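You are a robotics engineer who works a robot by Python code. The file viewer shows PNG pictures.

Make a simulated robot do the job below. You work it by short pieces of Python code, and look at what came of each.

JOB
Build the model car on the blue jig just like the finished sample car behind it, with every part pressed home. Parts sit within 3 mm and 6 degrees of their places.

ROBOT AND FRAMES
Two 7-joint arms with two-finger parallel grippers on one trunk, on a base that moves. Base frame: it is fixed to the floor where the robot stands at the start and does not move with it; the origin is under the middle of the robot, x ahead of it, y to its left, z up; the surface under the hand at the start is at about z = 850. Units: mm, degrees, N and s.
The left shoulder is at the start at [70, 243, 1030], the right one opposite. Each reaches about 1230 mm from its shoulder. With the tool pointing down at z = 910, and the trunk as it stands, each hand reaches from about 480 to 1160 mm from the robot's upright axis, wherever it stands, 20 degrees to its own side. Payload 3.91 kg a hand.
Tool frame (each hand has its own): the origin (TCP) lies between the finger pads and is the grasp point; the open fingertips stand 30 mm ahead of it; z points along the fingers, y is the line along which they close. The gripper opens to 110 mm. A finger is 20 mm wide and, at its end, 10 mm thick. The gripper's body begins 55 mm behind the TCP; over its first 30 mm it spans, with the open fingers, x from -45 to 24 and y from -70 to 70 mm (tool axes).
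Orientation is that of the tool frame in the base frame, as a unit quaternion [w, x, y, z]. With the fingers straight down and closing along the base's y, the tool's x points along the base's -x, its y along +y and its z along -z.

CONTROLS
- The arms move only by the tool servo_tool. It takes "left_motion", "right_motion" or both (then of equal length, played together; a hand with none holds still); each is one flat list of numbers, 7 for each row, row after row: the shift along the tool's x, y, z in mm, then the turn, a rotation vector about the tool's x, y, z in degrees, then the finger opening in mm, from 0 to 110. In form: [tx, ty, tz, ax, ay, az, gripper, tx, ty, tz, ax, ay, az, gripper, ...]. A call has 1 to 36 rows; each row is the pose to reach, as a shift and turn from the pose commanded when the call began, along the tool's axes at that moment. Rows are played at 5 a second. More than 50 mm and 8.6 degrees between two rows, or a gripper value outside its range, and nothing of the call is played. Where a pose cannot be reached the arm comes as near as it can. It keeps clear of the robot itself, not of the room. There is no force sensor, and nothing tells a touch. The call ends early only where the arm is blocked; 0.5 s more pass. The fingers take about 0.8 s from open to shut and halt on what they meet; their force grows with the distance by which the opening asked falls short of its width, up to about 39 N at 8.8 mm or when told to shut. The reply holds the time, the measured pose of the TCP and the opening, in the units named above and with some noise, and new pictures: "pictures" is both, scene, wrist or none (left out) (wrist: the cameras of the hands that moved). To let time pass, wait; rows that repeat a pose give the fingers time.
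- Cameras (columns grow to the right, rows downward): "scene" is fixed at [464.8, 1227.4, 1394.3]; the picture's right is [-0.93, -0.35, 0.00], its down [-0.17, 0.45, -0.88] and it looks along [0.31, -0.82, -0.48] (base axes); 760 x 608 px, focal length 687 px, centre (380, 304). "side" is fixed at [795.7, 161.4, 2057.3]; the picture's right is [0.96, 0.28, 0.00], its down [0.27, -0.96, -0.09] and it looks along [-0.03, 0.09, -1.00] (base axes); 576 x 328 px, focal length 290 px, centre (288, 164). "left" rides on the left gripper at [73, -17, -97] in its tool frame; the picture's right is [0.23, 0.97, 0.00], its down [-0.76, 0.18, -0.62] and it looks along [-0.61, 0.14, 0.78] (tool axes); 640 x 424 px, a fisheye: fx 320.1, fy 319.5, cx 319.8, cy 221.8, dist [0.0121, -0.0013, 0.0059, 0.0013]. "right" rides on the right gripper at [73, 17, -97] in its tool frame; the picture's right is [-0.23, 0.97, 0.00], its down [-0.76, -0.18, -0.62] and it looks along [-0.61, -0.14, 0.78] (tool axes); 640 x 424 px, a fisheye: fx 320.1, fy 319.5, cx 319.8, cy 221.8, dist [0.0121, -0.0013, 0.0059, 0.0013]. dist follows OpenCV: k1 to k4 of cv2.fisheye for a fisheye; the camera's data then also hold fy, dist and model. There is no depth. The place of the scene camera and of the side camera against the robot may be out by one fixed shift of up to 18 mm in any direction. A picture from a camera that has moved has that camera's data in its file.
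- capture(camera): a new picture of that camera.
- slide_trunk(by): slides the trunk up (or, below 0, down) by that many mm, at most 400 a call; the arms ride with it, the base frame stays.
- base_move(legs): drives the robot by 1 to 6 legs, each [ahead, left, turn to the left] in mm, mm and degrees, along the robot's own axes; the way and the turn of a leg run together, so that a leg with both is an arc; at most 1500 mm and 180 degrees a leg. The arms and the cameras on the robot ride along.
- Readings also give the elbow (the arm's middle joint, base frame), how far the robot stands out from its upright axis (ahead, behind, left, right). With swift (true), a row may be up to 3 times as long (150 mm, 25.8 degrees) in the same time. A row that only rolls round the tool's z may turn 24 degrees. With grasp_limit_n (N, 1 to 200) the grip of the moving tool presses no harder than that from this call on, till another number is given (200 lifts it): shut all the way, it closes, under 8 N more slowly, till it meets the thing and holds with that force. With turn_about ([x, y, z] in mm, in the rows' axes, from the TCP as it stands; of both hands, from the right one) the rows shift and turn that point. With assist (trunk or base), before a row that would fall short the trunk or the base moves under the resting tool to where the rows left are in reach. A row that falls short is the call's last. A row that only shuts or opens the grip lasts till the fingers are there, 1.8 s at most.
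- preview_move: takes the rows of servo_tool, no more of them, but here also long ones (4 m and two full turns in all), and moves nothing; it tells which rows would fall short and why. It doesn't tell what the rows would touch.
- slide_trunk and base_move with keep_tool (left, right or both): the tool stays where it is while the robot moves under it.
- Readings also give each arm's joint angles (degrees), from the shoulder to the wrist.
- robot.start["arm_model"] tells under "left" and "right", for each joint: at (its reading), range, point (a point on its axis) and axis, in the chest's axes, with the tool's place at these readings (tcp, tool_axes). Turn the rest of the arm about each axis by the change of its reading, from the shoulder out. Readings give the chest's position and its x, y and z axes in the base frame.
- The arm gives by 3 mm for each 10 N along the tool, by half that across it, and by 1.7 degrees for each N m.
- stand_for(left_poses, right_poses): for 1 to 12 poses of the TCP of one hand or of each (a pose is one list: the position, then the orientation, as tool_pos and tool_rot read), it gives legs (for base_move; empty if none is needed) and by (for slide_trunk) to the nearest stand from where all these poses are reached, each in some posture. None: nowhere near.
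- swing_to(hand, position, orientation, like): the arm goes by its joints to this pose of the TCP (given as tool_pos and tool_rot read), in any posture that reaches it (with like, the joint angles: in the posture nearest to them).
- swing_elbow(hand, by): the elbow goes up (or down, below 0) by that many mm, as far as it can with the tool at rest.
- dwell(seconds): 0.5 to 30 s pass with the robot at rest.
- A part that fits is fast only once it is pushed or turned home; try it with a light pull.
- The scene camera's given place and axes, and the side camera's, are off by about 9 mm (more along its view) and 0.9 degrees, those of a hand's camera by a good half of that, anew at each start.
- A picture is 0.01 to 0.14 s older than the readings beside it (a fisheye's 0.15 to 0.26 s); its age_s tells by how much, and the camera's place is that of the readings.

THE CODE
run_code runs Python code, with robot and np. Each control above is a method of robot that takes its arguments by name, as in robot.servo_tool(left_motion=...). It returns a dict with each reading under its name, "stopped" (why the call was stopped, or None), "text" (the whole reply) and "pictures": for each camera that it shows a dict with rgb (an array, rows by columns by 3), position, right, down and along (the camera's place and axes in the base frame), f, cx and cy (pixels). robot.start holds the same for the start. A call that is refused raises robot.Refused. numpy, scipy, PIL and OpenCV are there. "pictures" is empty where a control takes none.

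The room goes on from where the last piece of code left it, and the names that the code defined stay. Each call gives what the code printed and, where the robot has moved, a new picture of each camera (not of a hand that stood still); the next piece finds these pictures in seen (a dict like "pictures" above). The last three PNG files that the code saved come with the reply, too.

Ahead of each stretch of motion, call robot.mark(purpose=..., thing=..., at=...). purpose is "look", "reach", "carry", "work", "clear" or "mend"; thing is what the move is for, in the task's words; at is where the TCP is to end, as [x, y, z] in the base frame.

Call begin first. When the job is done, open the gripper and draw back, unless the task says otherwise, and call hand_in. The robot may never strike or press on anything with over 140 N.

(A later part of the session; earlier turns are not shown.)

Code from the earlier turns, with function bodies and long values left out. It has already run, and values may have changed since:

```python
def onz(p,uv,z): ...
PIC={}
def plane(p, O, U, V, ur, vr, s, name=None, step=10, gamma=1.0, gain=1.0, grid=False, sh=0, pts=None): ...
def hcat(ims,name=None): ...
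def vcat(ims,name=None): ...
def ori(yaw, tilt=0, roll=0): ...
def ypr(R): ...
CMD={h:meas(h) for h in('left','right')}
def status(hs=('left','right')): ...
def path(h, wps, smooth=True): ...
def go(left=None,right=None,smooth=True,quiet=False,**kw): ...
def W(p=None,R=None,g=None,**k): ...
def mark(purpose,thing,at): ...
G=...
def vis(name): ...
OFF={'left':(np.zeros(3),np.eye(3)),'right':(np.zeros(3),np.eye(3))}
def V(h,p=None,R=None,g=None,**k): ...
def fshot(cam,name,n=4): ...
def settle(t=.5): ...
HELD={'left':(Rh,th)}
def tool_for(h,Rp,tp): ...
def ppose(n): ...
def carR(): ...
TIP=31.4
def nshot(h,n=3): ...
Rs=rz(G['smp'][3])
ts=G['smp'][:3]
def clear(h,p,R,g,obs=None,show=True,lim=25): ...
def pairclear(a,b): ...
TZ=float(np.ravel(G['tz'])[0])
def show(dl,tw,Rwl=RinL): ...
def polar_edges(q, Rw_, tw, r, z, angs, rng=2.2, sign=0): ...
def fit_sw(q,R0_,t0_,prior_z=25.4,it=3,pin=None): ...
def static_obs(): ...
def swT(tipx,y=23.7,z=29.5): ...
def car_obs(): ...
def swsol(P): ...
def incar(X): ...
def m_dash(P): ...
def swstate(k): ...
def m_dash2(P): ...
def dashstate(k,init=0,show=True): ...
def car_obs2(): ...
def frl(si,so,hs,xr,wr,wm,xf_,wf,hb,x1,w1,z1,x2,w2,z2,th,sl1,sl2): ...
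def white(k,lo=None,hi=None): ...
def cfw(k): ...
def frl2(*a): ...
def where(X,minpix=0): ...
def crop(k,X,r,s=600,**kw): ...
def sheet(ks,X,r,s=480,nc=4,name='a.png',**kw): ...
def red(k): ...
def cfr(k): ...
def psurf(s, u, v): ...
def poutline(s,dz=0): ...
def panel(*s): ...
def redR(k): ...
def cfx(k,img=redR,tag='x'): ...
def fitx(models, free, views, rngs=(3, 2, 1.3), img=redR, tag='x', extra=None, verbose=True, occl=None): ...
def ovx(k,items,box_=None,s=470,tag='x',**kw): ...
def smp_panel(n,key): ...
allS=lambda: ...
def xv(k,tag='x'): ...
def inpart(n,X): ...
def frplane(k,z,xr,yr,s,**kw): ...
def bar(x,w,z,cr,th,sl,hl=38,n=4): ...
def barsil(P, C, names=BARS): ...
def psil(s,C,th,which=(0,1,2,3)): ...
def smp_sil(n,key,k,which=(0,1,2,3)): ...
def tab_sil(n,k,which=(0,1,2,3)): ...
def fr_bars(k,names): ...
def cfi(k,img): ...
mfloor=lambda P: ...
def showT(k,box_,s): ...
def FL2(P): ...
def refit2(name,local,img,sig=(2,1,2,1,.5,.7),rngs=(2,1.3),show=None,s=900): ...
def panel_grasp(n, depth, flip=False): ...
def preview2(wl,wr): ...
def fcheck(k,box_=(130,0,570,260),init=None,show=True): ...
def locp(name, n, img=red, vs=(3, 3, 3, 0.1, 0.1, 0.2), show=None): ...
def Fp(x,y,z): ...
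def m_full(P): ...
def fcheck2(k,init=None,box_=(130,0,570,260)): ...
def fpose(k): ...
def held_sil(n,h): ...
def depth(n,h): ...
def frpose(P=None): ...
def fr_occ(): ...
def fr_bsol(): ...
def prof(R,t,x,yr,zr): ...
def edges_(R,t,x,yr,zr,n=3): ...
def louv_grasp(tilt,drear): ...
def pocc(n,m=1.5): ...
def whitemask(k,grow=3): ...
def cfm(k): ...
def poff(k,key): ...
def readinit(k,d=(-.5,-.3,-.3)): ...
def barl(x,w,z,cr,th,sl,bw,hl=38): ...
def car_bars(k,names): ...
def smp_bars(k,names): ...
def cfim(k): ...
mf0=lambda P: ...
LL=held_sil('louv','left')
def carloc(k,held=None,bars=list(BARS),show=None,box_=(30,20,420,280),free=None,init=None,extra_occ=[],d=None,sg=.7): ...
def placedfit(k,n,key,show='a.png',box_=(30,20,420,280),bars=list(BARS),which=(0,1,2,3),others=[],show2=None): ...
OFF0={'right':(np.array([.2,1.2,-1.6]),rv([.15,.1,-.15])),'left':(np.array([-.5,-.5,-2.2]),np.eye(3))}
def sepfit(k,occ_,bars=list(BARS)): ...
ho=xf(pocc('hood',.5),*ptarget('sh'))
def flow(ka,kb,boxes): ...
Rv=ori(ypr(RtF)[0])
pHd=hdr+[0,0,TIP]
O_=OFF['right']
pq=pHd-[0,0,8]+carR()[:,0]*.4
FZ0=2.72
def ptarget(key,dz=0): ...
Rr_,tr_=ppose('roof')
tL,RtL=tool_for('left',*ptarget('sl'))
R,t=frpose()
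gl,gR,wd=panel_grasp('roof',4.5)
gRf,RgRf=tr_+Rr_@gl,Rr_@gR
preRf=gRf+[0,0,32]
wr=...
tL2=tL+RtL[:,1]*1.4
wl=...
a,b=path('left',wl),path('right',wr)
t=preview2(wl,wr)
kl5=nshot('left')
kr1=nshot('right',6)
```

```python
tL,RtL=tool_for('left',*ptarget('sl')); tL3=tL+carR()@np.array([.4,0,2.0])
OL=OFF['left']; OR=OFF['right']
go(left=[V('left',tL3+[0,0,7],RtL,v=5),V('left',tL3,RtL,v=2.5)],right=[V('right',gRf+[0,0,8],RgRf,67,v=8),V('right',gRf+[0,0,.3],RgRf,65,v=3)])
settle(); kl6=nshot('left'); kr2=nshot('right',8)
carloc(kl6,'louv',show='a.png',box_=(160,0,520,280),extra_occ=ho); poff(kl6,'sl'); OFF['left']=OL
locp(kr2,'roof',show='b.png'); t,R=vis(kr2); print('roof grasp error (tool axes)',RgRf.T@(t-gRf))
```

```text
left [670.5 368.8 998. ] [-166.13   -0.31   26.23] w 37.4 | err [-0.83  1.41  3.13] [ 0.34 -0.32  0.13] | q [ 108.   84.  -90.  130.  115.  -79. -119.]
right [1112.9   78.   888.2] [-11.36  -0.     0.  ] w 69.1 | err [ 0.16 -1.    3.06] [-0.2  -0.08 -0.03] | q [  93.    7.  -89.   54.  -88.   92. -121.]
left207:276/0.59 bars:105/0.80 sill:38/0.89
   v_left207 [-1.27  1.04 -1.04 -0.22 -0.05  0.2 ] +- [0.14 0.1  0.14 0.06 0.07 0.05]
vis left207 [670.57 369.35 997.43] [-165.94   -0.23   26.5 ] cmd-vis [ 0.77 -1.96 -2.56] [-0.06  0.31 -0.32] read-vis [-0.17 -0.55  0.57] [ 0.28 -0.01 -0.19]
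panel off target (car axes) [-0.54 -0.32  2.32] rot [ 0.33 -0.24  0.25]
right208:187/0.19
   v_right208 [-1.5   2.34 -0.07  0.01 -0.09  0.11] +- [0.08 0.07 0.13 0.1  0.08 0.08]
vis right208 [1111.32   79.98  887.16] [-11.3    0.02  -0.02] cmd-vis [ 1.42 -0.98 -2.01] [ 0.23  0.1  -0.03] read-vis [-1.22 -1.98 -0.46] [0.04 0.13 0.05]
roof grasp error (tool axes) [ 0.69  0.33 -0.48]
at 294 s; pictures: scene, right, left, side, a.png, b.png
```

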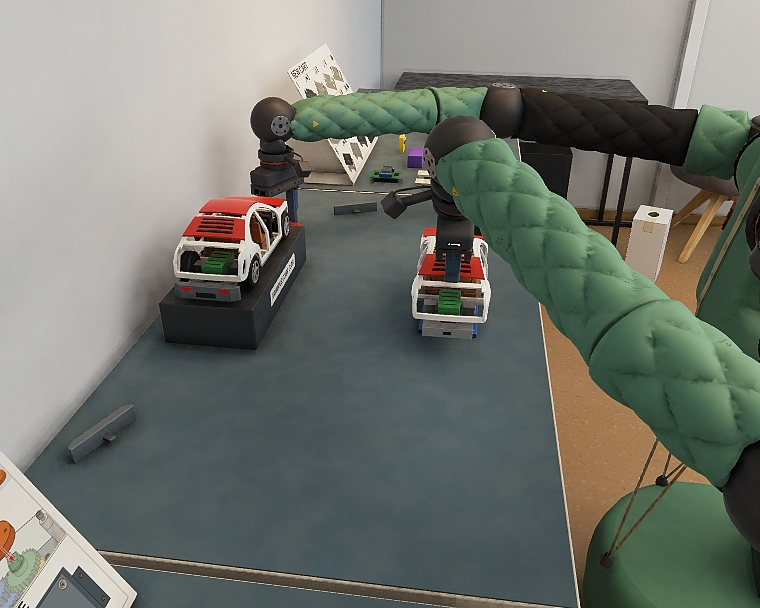

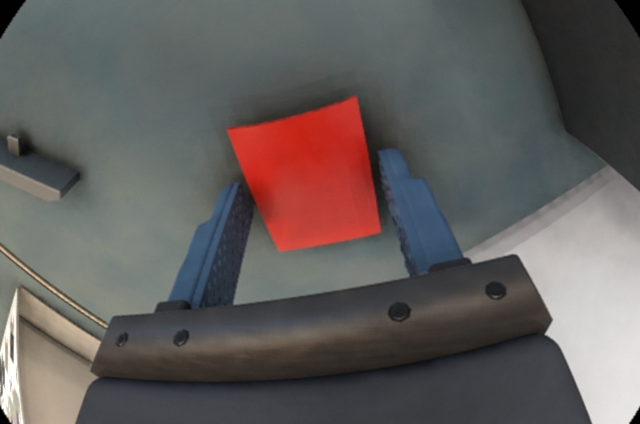

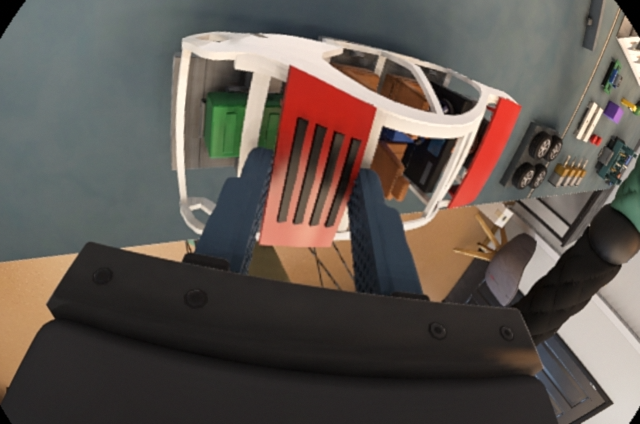

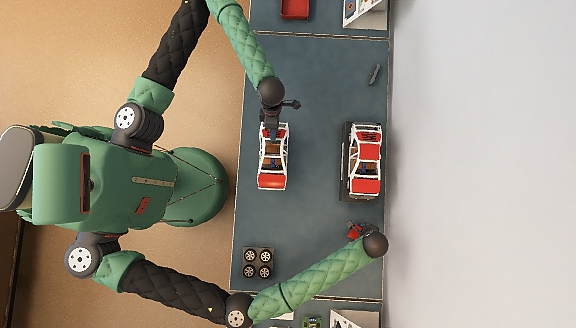

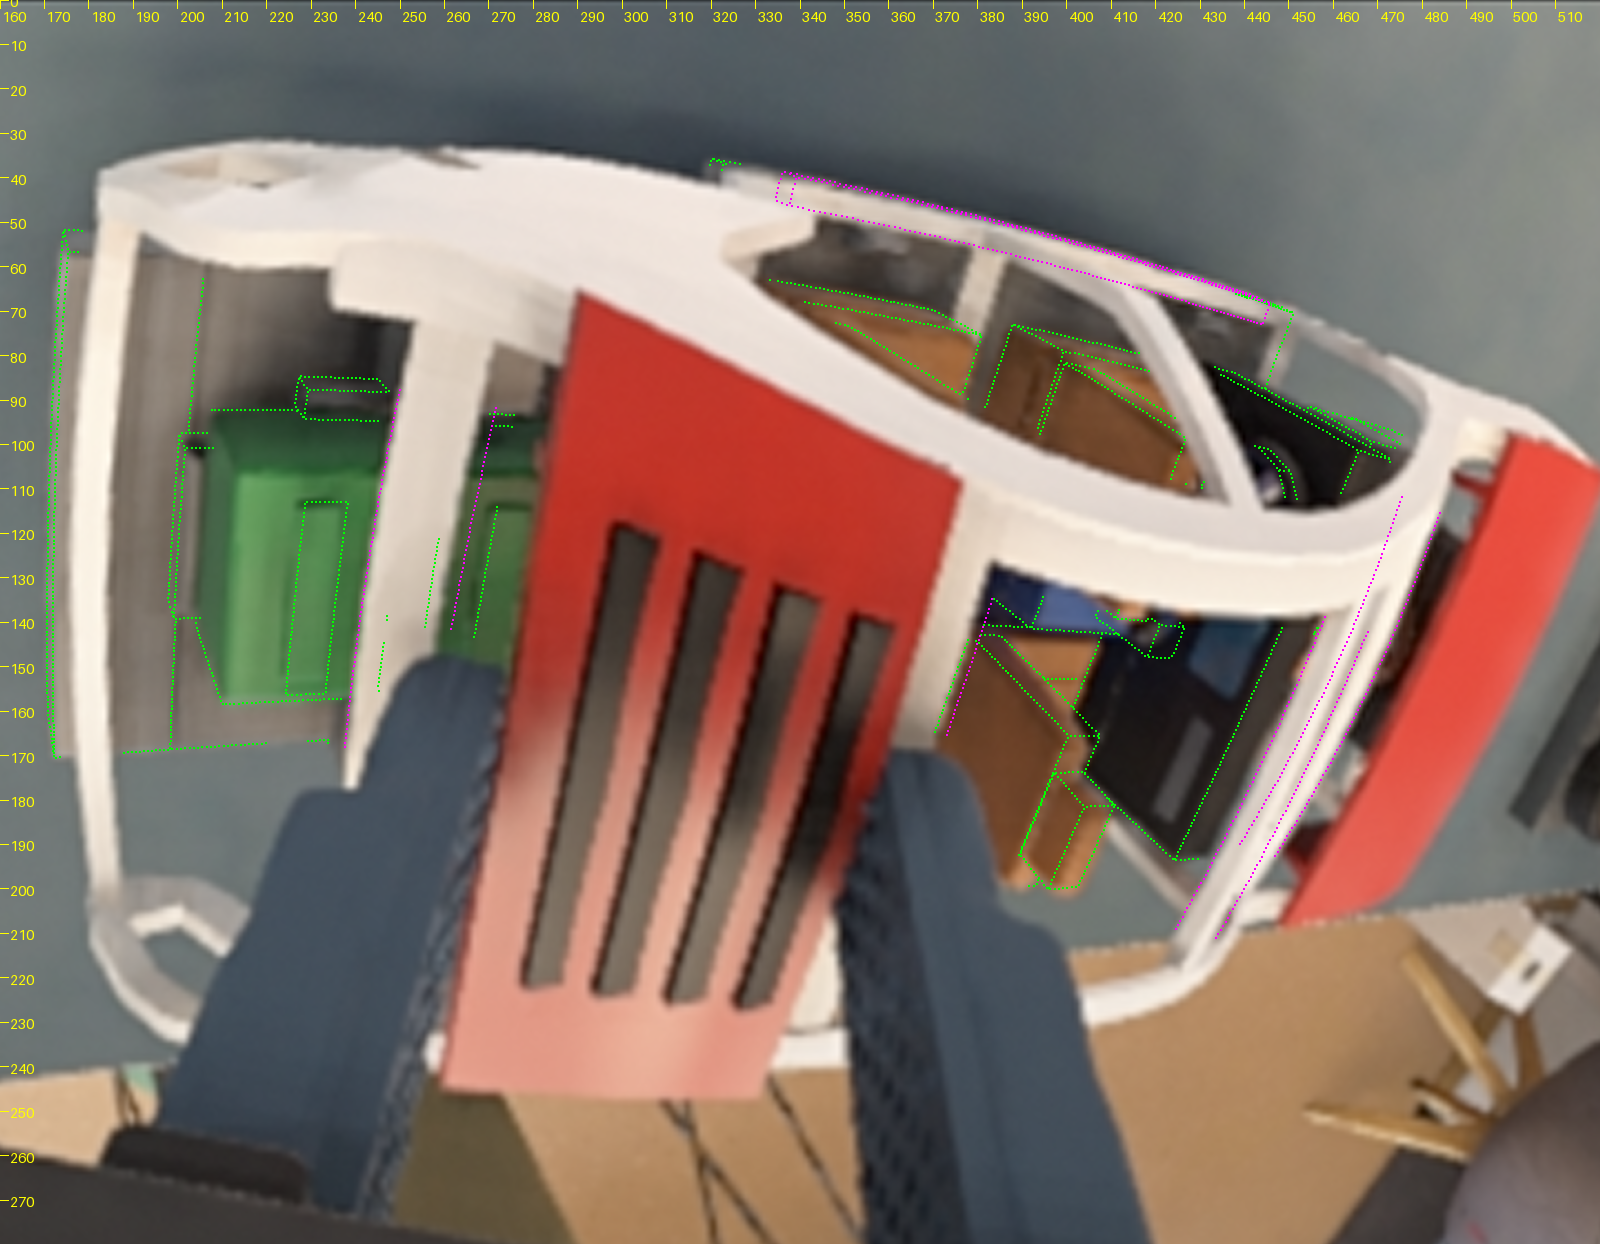

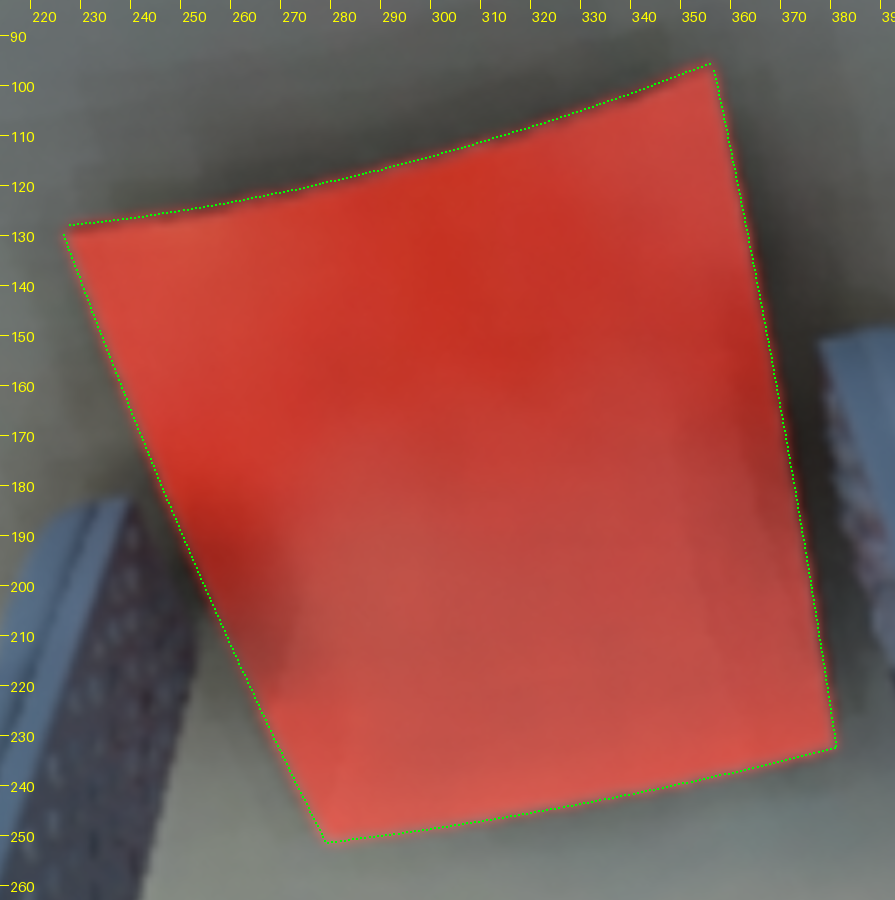

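```python
OFF['left']=OL; OR=OFF['right']
tL4=tL+carR()@np.array([1.2,0.2,-1.0])
go(left=[V('left',tL4,RtL,v=1.5)],quiet=True)
mark('reach','roof',gRf)
go(right=[V('right',gRf,RgRf,0,n=1),V('right',gRf,RgRf,0,n=3)],smooth=False,grasp_limit_n=20)
settle(); kl7=nshot('left'); kr3=nshot('right',8); status()
refit2(kl7,LL,red,sig=(1,1,1,1,1,.5)); carloc(kl7,'louv',show='a.png',box_=(160,0,520,280),extra_occ=ho); poff(kl7,'sl'); OFF['left']=OL
```

```text
right [1113.3   76.7  886.4] [-11.25  -0.26   0.32] w 55.9 | err [-0.06 -1.84  1.73] [ 0.05  0.12 -0.12] | q [  93.    7.  -89.   54.  -88.   92. -122.]
left [670.4 368.7 997.9] [-166.13   -0.32   26.12] w 37.4 | err [-1.32  2.04  6.03] [ 0.45 -0.3   0.13] | q [ 108.   84.  -90.  130.  115.  -79. -119.]
right [1113.3   76.7  886.5] [-11.25  -0.26   0.32] w 55.9 | err [-0.06 -1.84  1.83] [ 0.05  0.12 -0.12] | q [  93.    7.  -89.   54.  -88.   92. -122.]
left209:125/0.21
   h [-0.35 -0.07  0.5   0.2  -0.37 -0.02] +- [0.15 0.16 0.26 0.54 0.22 0.12]
held [-0.03 -8.83 44.9 ]
left209:280/0.58 bars:108/0.61 sill:40/0.78
   v_left209 [-1.18  1.14 -0.95 -0.23 -0.05  0.19] +- [0.14 0.09 0.14 0.05 0.07 0.05]
vis left209 [670.58 369.39 997.37] [-165.92   -0.25   26.4 ] cmd-vis [ 1.14 -2.73 -5.5 ] [-0.17  0.3  -0.34] read-vis [-0.18 -0.69  0.53] [ 0.28 -0.   -0.21]
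panel off target (car axes) [-0.49 -0.63  1.76] rot [0.01 0.06 0.12]
at 297 s; pictures: scene, right, side, a.png
```

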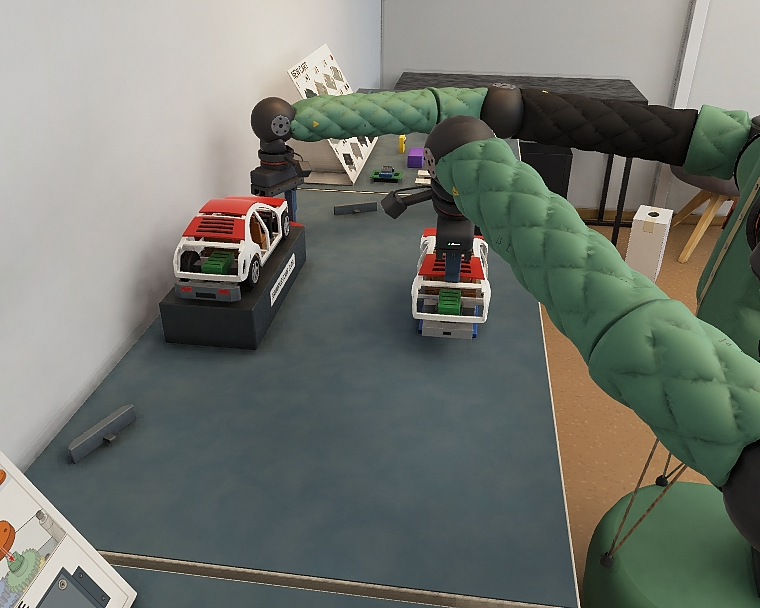

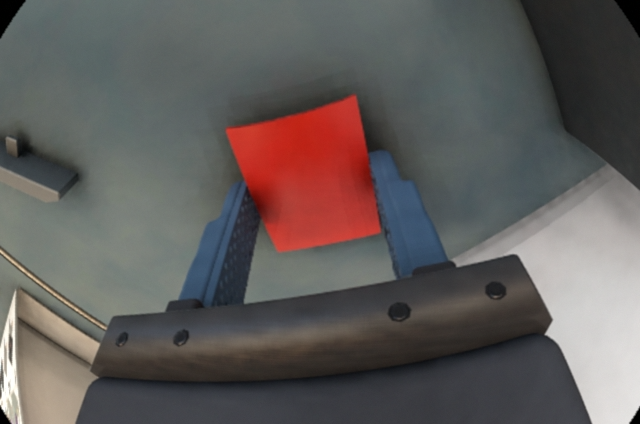

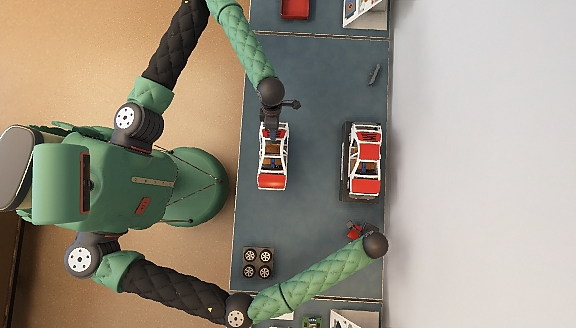

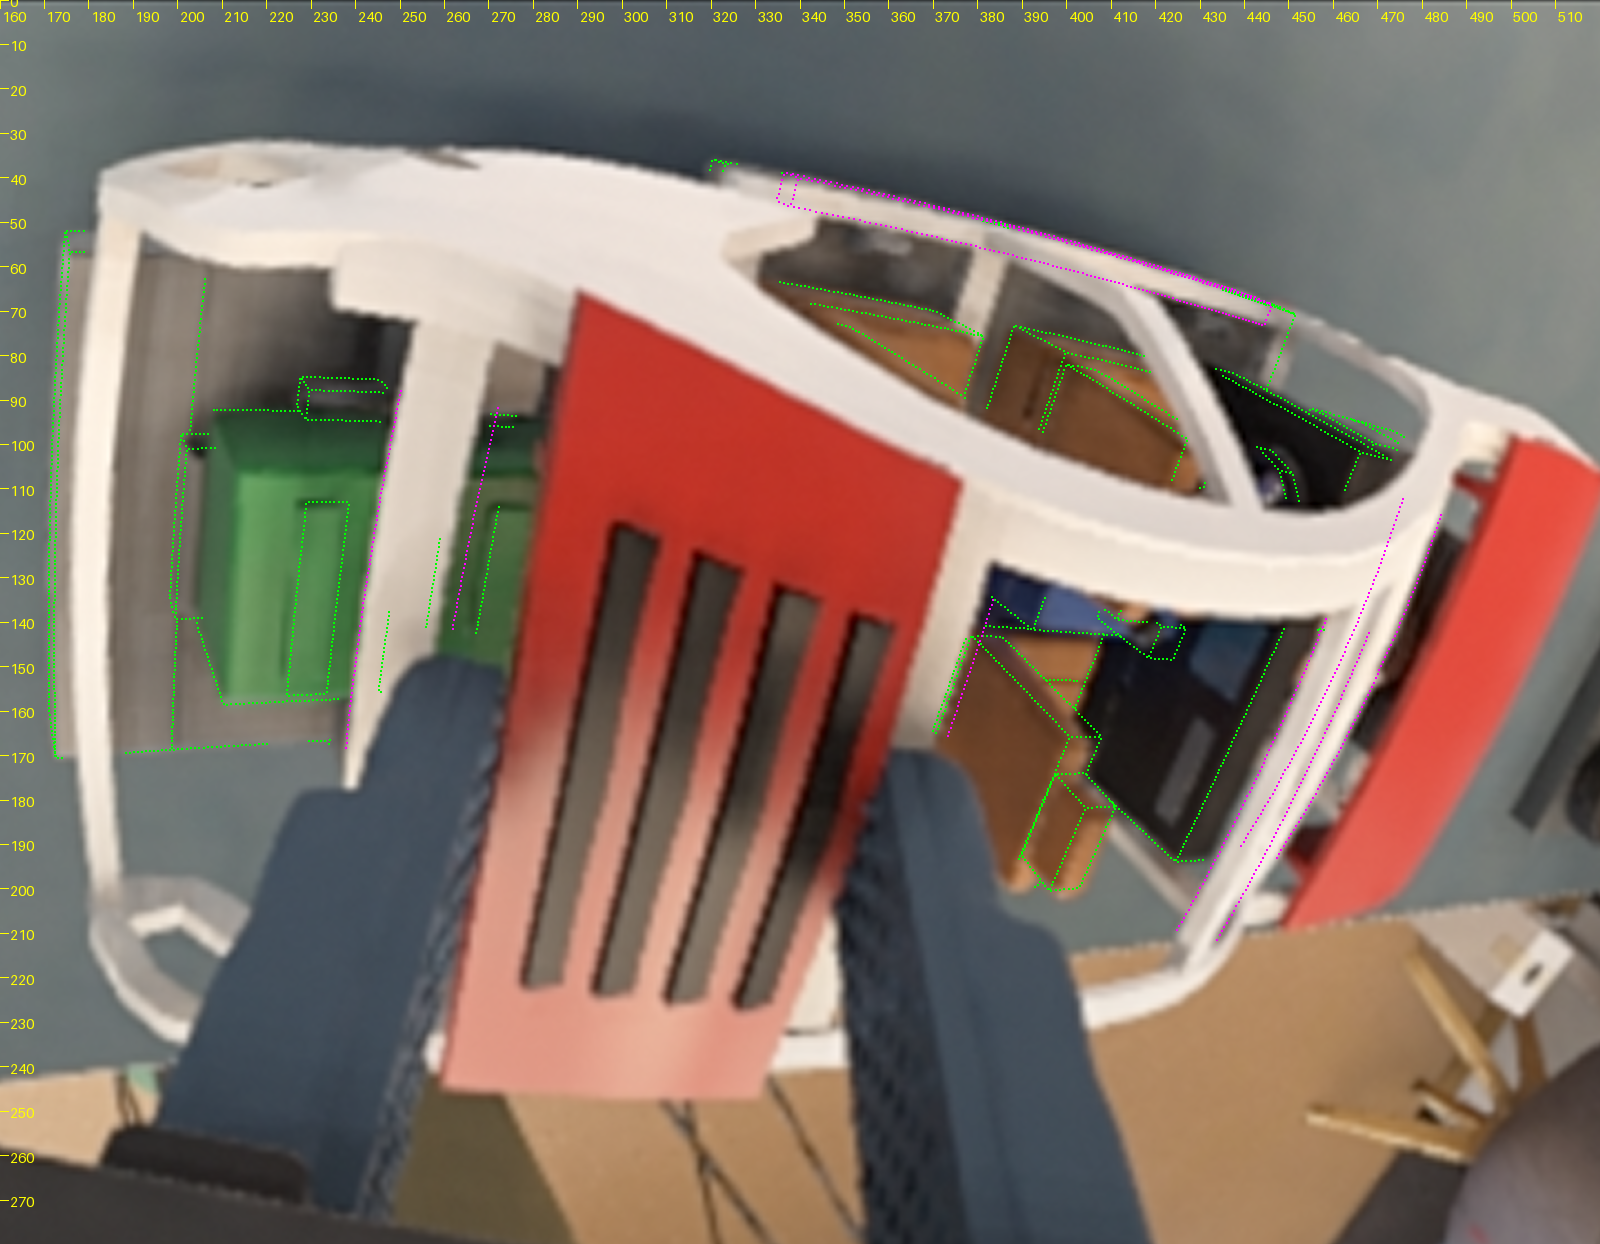

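```python
OFF['left']=OL
mark('carry','louvre',tL3)
go(left=[V('left',tL3,RtL,n=1.5),V('left',tL3,RtL,41.5,n=1),V('left',tL3,RtL,41.5,n=2.5)],smooth=False)
settle(); kl8=nshot('left')
placedfit(kl8,'louv','sl',box_=(200,20,460,280),others=[('hood','sh')]); OFF['left']=OL
```

```text
left [670.3 368.5 998.3] [-166.21    0.05   26.42] w 41.0 | err [-1.03  1.11  3.43] [ 0.08 -0.01  0.04] | q [ 108.   84.  -90.  130.  115.  -79. -119.]
left211:303/0.63 bars:107/0.74 sill:39/0.87
   v_left211 [ 0.55  0.75 -0.36 -0.24 -0.08  0.13] +- [0.14 0.1  0.13 0.05 0.07 0.05]
vis left211 [670.58 369.16 997.76] [-166.05    0.02   26.63] cmd-vis [ 0.75 -1.77 -2.9 ] [ 0.13  0.09 -0.2 ] read-vis [-0.28 -0.66  0.54] [ 0.21  0.08 -0.16]
left211:160/0.28
   pf [-0.88 -1.31  1.91 -0.3   0.77 -0.33] +- [0.21 0.14 0.19 0.19 0.49 0.13]
at 298 s; pictures: scene, left, side, a.png
```

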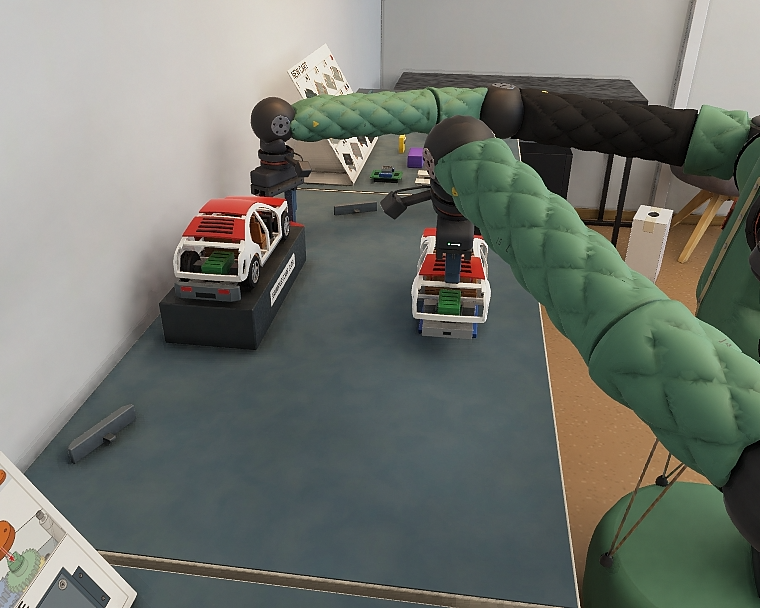

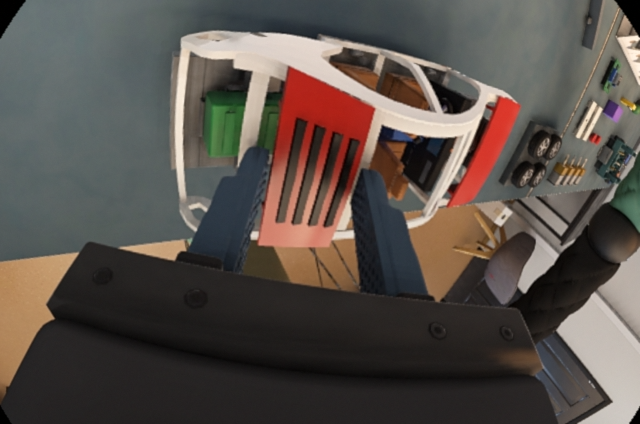

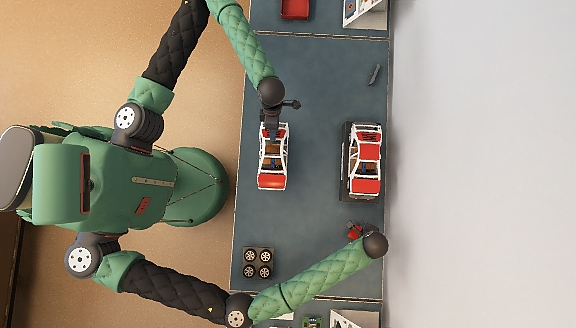

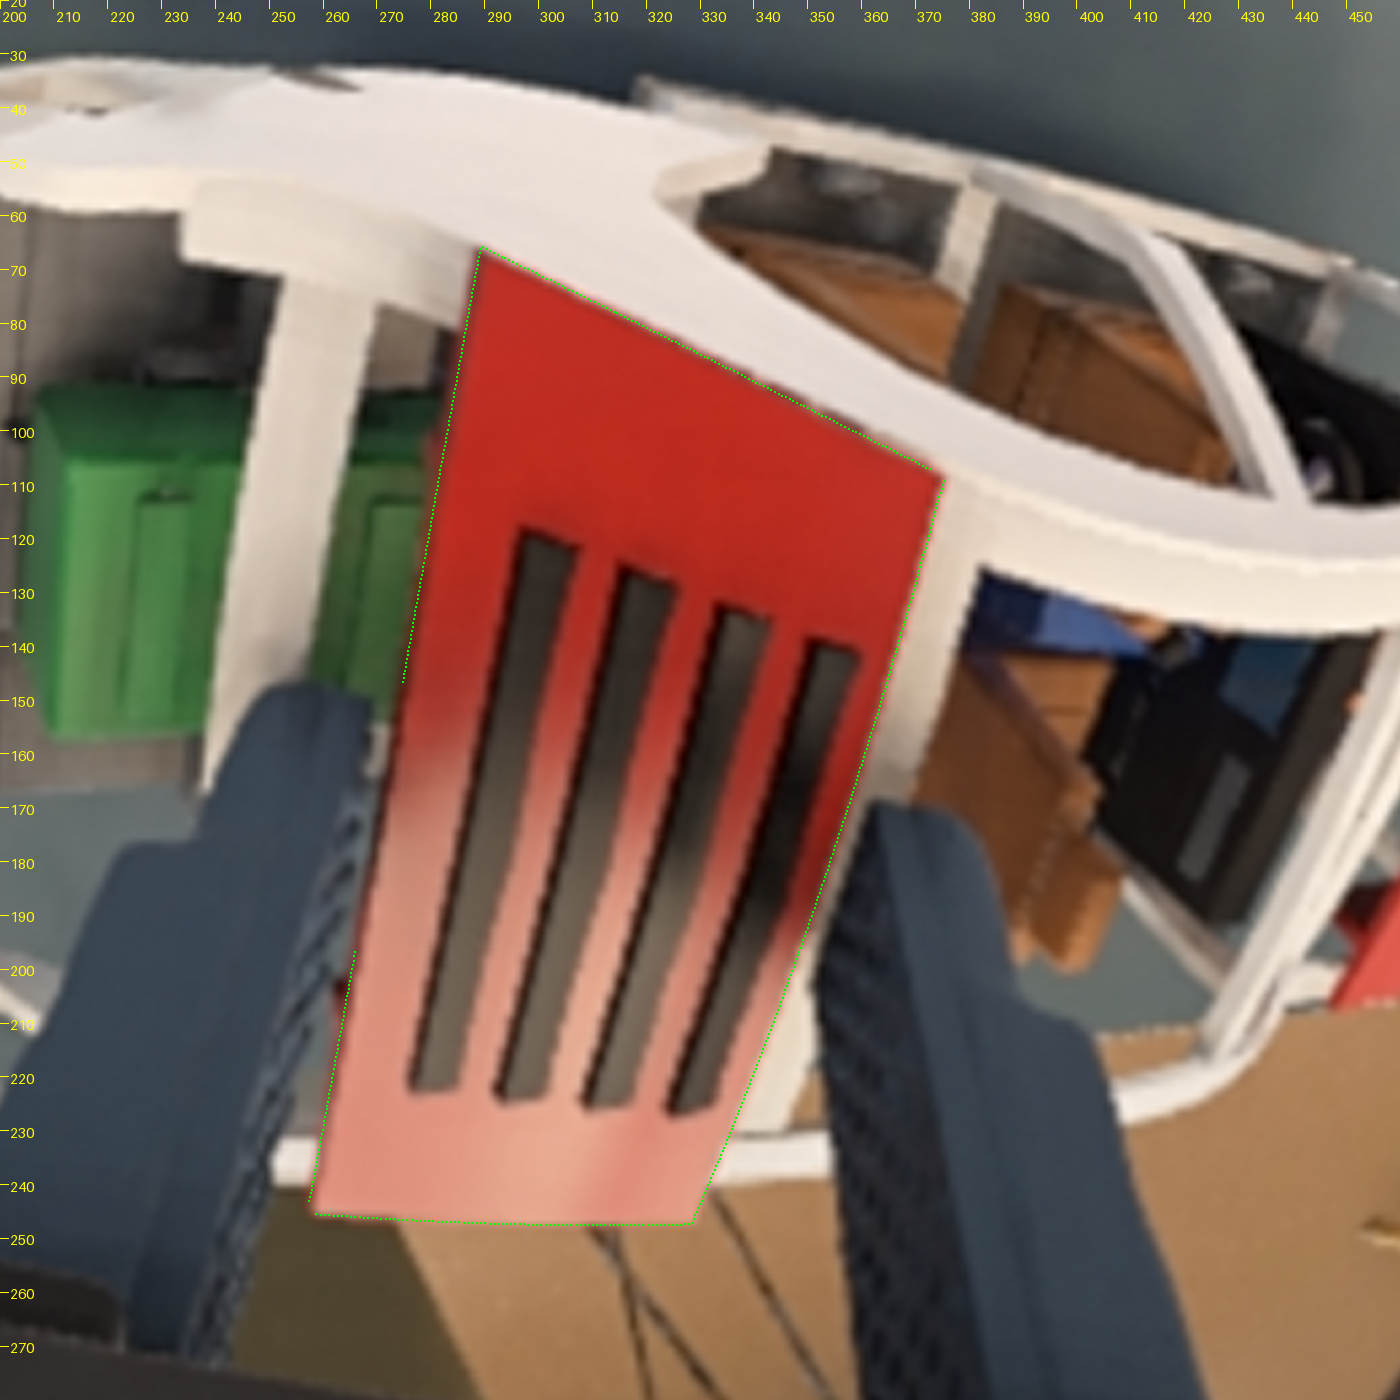

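```python
OFF['left']=OL
R,t=ptarget('sl'); topL=t+R@(psurf(G['louv_s'],0,0)+[0,0,1.8]); zt=RtL[:,2]; pL=topL-zt*TIP; print(R.T@(pL-tL), (pL-tL3)@zt)
mark('work','louvre',pL)
pr,Rr=CMD['right']
go(left=[V('left',pL-zt*8,RtL,41.5,v=6)],right=[W(pr+[0,0,20],Rr,v=10)],quiet=True)
go(left=[V('left',pL-zt*7,RtL,0,n=1),V('left',pL-zt*6,RtL,0,n=2),V('left',pL-zt*1.5,RtL,0,v=2.5),V('left',pL+zt*7-RtL[:,1]*.7,RtL,0,v=2.5)],smooth=False,grasp_limit_n=20)
settle(); kl9=nshot('left'); kr4=nshot('right',8)
placedfit(kl9,'louv','sl',box_=(200,20,460,280),others=[('hood','sh')]); OFF['left']=OL
fshot('scene','scene20',6)
```

```text
[-2.11  0.29  7.78] -6.297041196635212
left [ 671.8  371.3 1001.4] [-166.07    0.01   26.78] w 0.1 | err [0.21 3.8  7.34] [-0.27 -0.14  0.18] | q [ 107.   84.  -89.  130.  116.  -79. -119.]
left212:297/0.65 bars:144/0.88 sill:38/0.88
   v_left212 [-0.7   1.24 -0.49 -0.21 -0.01  0.17] +- [0.15 0.1  0.15 0.05 0.07 0.06]
vis left212 [ 670.46  371.94 1001.83] [-166.04    0.08   27.07] cmd-vis [ 1.13 -4.44 -7.77] [ 0.57  0.14 -0.21] read-vis [ 1.44 -0.54 -0.53] [ 0.15  0.07 -0.16]
left212:108/0.26
   pf [-1.25 -0.92  1.39 -0.18  0.22 -0.26] +- [0.3  0.21 0.31 0.44 0.67 0.32]
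at 304 s; pictures: scene, right, left, side, a.png
```

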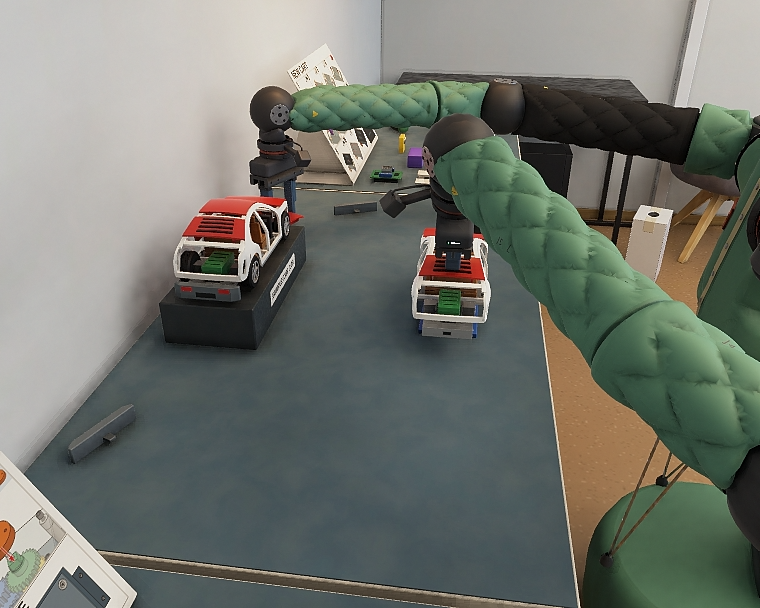

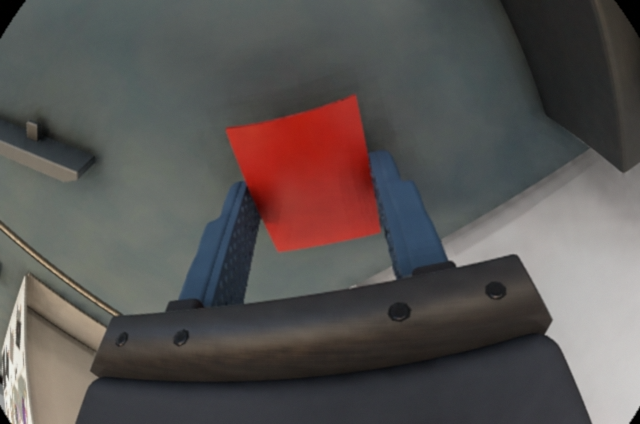

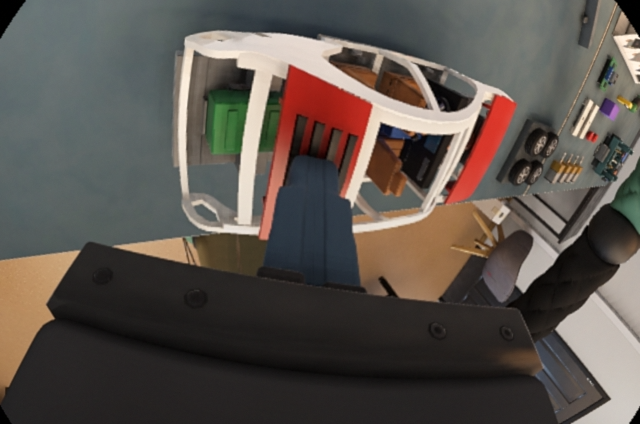

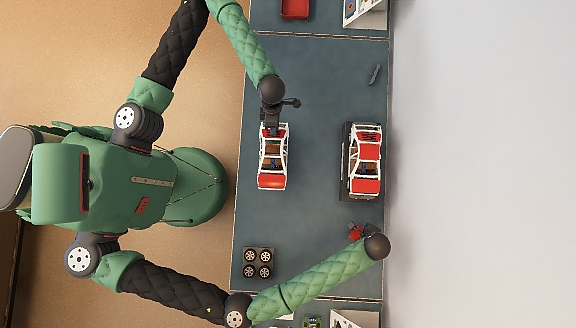

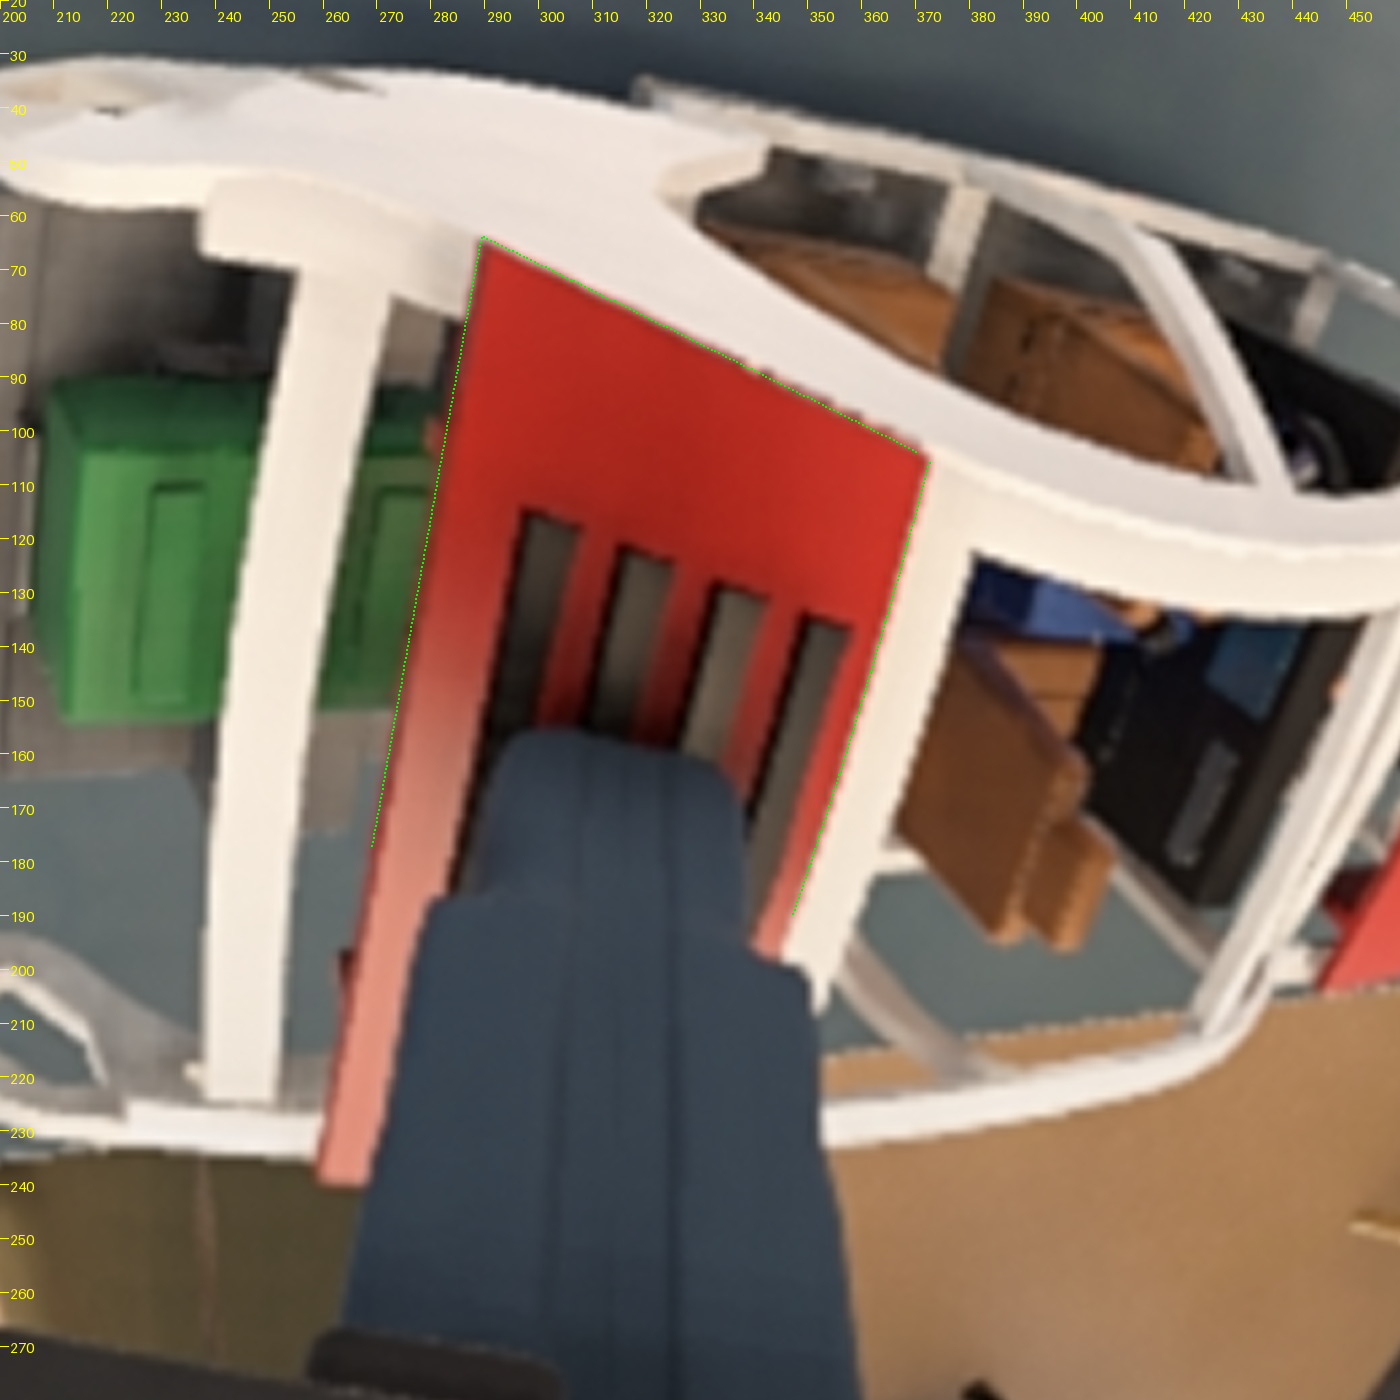

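```python
p=PIC['scene20']
def rect(k,car,x,yr=(-60,60),zr=(45,95),s=8):
    R,t=(carR(),G['car'][:3]) if car else (Rs,ts); return plane(PIC[k],t+R@np.array([x,0,0]),-R[:,1],R[:,2],yr,zr,s,gamma=.9,step=5)
for nm,(R,t) in(('car',(carR(),G['car'][:3])),('sample',(Rs,ts))):
    for yr in((-28,-18),(18,28)): print(nm,yr,edges_(R,t,-103,yr,(46,68),4))
vcat([hcat([rect('scene20',1,-103),rect('scene20',0,-103)]),hcat([rect('scene20',1,-70,zr=(60,100)),rect('scene20',0,-70,zr=(60,100))])],'a.png')
flow('scene12','scene20',[(410,305,492,325)])
```

```text
car (-28, -18) [(np.float64(47.3), 7.8), (np.float64(52.1), 5.7), (np.float64(54.1), 24.1), (np.float64(56.1), 5.4)]
car (18, 28) [(np.float64(47.1), 4.5), (np.float64(51.8), 5.8), (np.float64(53.9), 24.0), (np.float64(55.9), 5.0)]
sample (-28, -18) [(np.float64(47.9), 5.4), (np.float64(52.6), 5.0), (np.float64(54.6), 23.4), (np.float64(56.6), 4.4)]
sample (18, 28) [(np.float64(48.1), 5.8), (np.float64(54.6), 12.9), (np.float64(61.4), 3.6), (np.float64(64.1), 3.4)]
(410, 305) [0.44 0.79] 0.984
at 304 s; pictures: a.png
```

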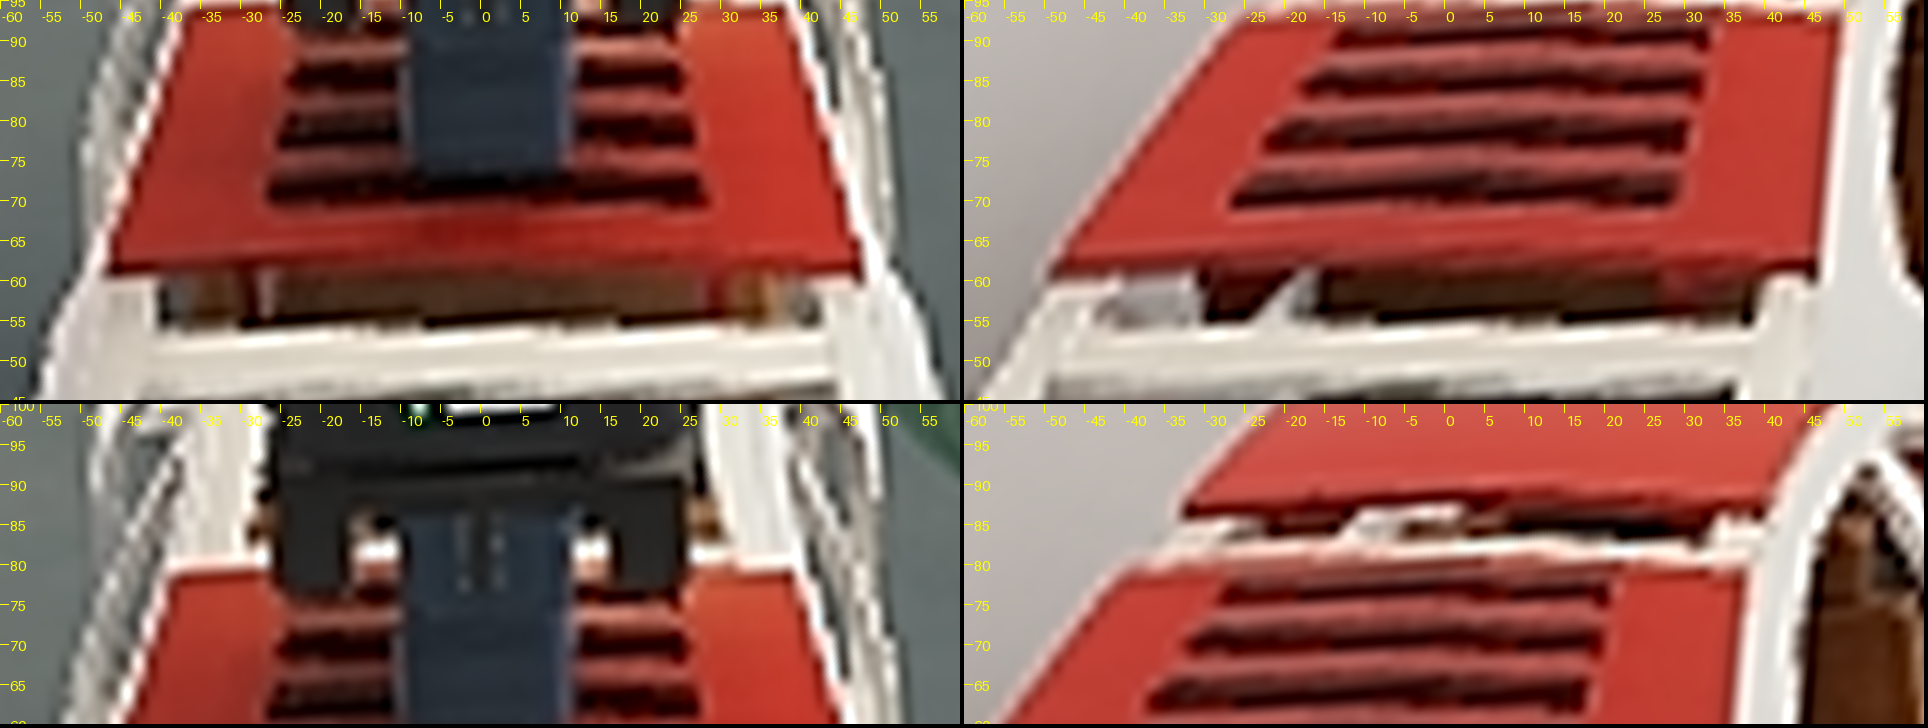

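```python
OFF['left']=OL
go(left=[V('left',pL+zt*10.5-RtL[:,1]*1.5,RtL,0,v=1.5)])
settle(); kl10=nshot('left'); fshot('scene','scene21',6)
placedfit(kl10,'louv','sl',box_=(200,20,460,280),others=[('hood','sh')],show=None); OFF['left']=OL
flow('scene20','scene21',[(410,305,492,325),(418,262,440,280),(465,262,487,280),(425,277,480,290)])
vcat([hcat([rect('scene21',1,-103),rect('scene21',0,-103)])],'a.png')
```

```text
left [ 672.   371.3 1001. ] [-166.3    -0.03   26.9 ] w 0.1 | err [ 0.22  4.61 10.43] [-0.38 -0.21 -0.04] | q [ 107.   84.  -89.  129.  116.  -79. -120.]
left214:286/0.62 bars:128/0.35 sill:38/0.94
   v_left214 [ 0.09 -0.95  0.6   0.17  0.04  0.  ] +- [0.14 0.1  0.13 0.05 0.07 0.05]
vis left214 [ 670.89  370.92 1002.16] [-166.25   -0.15   26.78] cmd-vis [  0.89  -4.23 -11.6 ] [ 0.23  0.3  -0.01] read-vis [ 1.11  0.28 -1.16] [-0.13 -0.02 -0.03]
left214:110/0.24
   pf [-0.52 -0.62  1.86 -0.13  0.25 -0.53] +- [0.29 0.21 0.3  0.44 0.67 0.31]
(410, 305) [-0.14  0.19] 0.992
(418, 262) [-0.14  0.29] 0.97
(465, 262) [-0.16  0.21] 0.992
(425, 277) [-0.92  0.13] 0.995
at 306 s; pictures: scene, side, a.png
```

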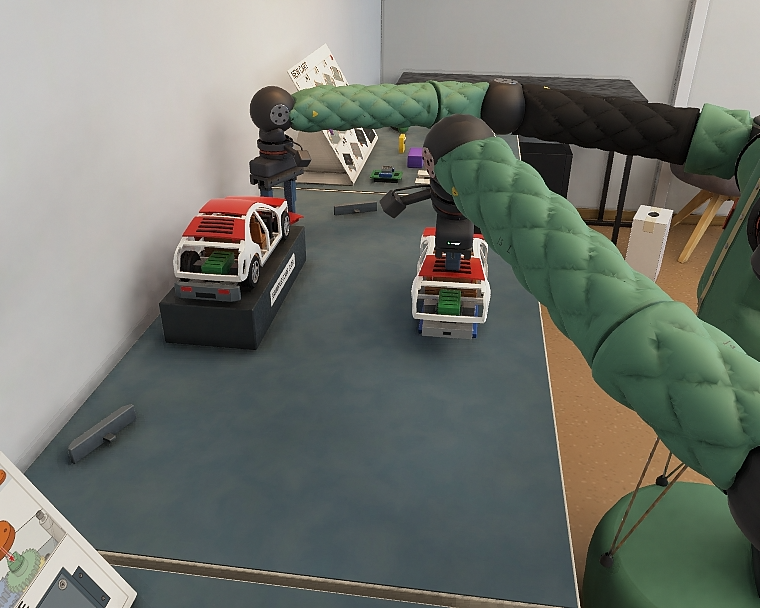

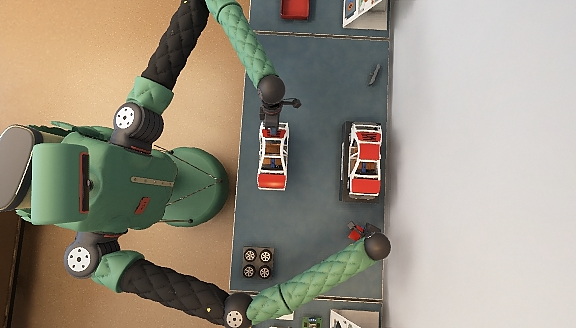

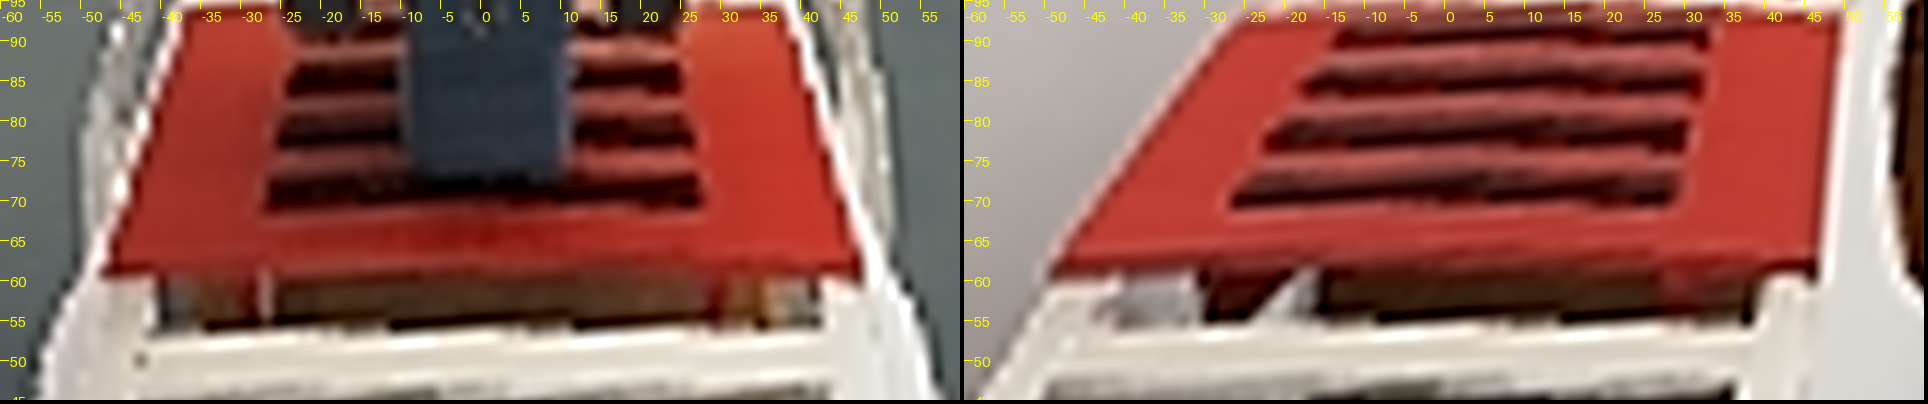

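```python
OFF['left']=OL
go(left=[V('left',pL-zt*5,RtL,0,v=6),V('left',pL-zt*5,RtL,0,n=1)],quiet=True)
tL5=tL+carR()@np.array([-.2,-.3,2.6])
go(left=[V('left',pL-zt*5,RtL,44,n=1),V('left',pL-zt*4.5,RtL,44,n=2.5),V('left',tL5-zt*4,RtL,44,v=3),V('left',tL5,RtL,44,v=2)],smooth=False)
settle(); kl11=nshot('left'); fshot('scene','scene22',6)
placedfit(kl11,'louv','sl',box_=(200,20,460,280),others=[('hood','sh')]); OFF['left']=OL
t,R=vis(kl11); Rp,tp=ptarget('sl'); tp=tp+Rp@G['pf'][:3]; print('louvre in hand',R.T@(tp-t),HELD['left'][1])
```

```text
left [ 671.6  370.4 1000.5] [-166.13   -0.29   26.35] w 44.4 | err [0.7  2.5  5.03] [ 0.23 -0.33  0.12] | q [ 106.   84.  -88.  130.  115.  -80. -119.]
left215:252/0.55 bars:67/0.47 sill:39/0.87
   v_left215 [-0.02  1.48  0.25  0.05  0.01  0.01] +- [0.16 0.11 0.15 0.06 0.07 0.06]
vis left215 [ 670.42  370.65 1001.25] [-166.08   -0.23   26.06] cmd-vis [ 0.48 -2.75 -5.79] [-0.49  0.2  -0.18] read-vis [ 1.28 -0.45 -0.75] [-0.04 -0.1  -0.05]
left215:78/0.37
   pf [-0.12 -1.74 -1.15 -0.02  0.38  0.39] +- [0.45 0.35 0.51 0.38 0.62 0.29]
louvre in hand [ -1.28 -10.07  51.77] [-0.03 -8.83 44.9 ]
at 310 s; pictures: scene, left, side, a.png
```

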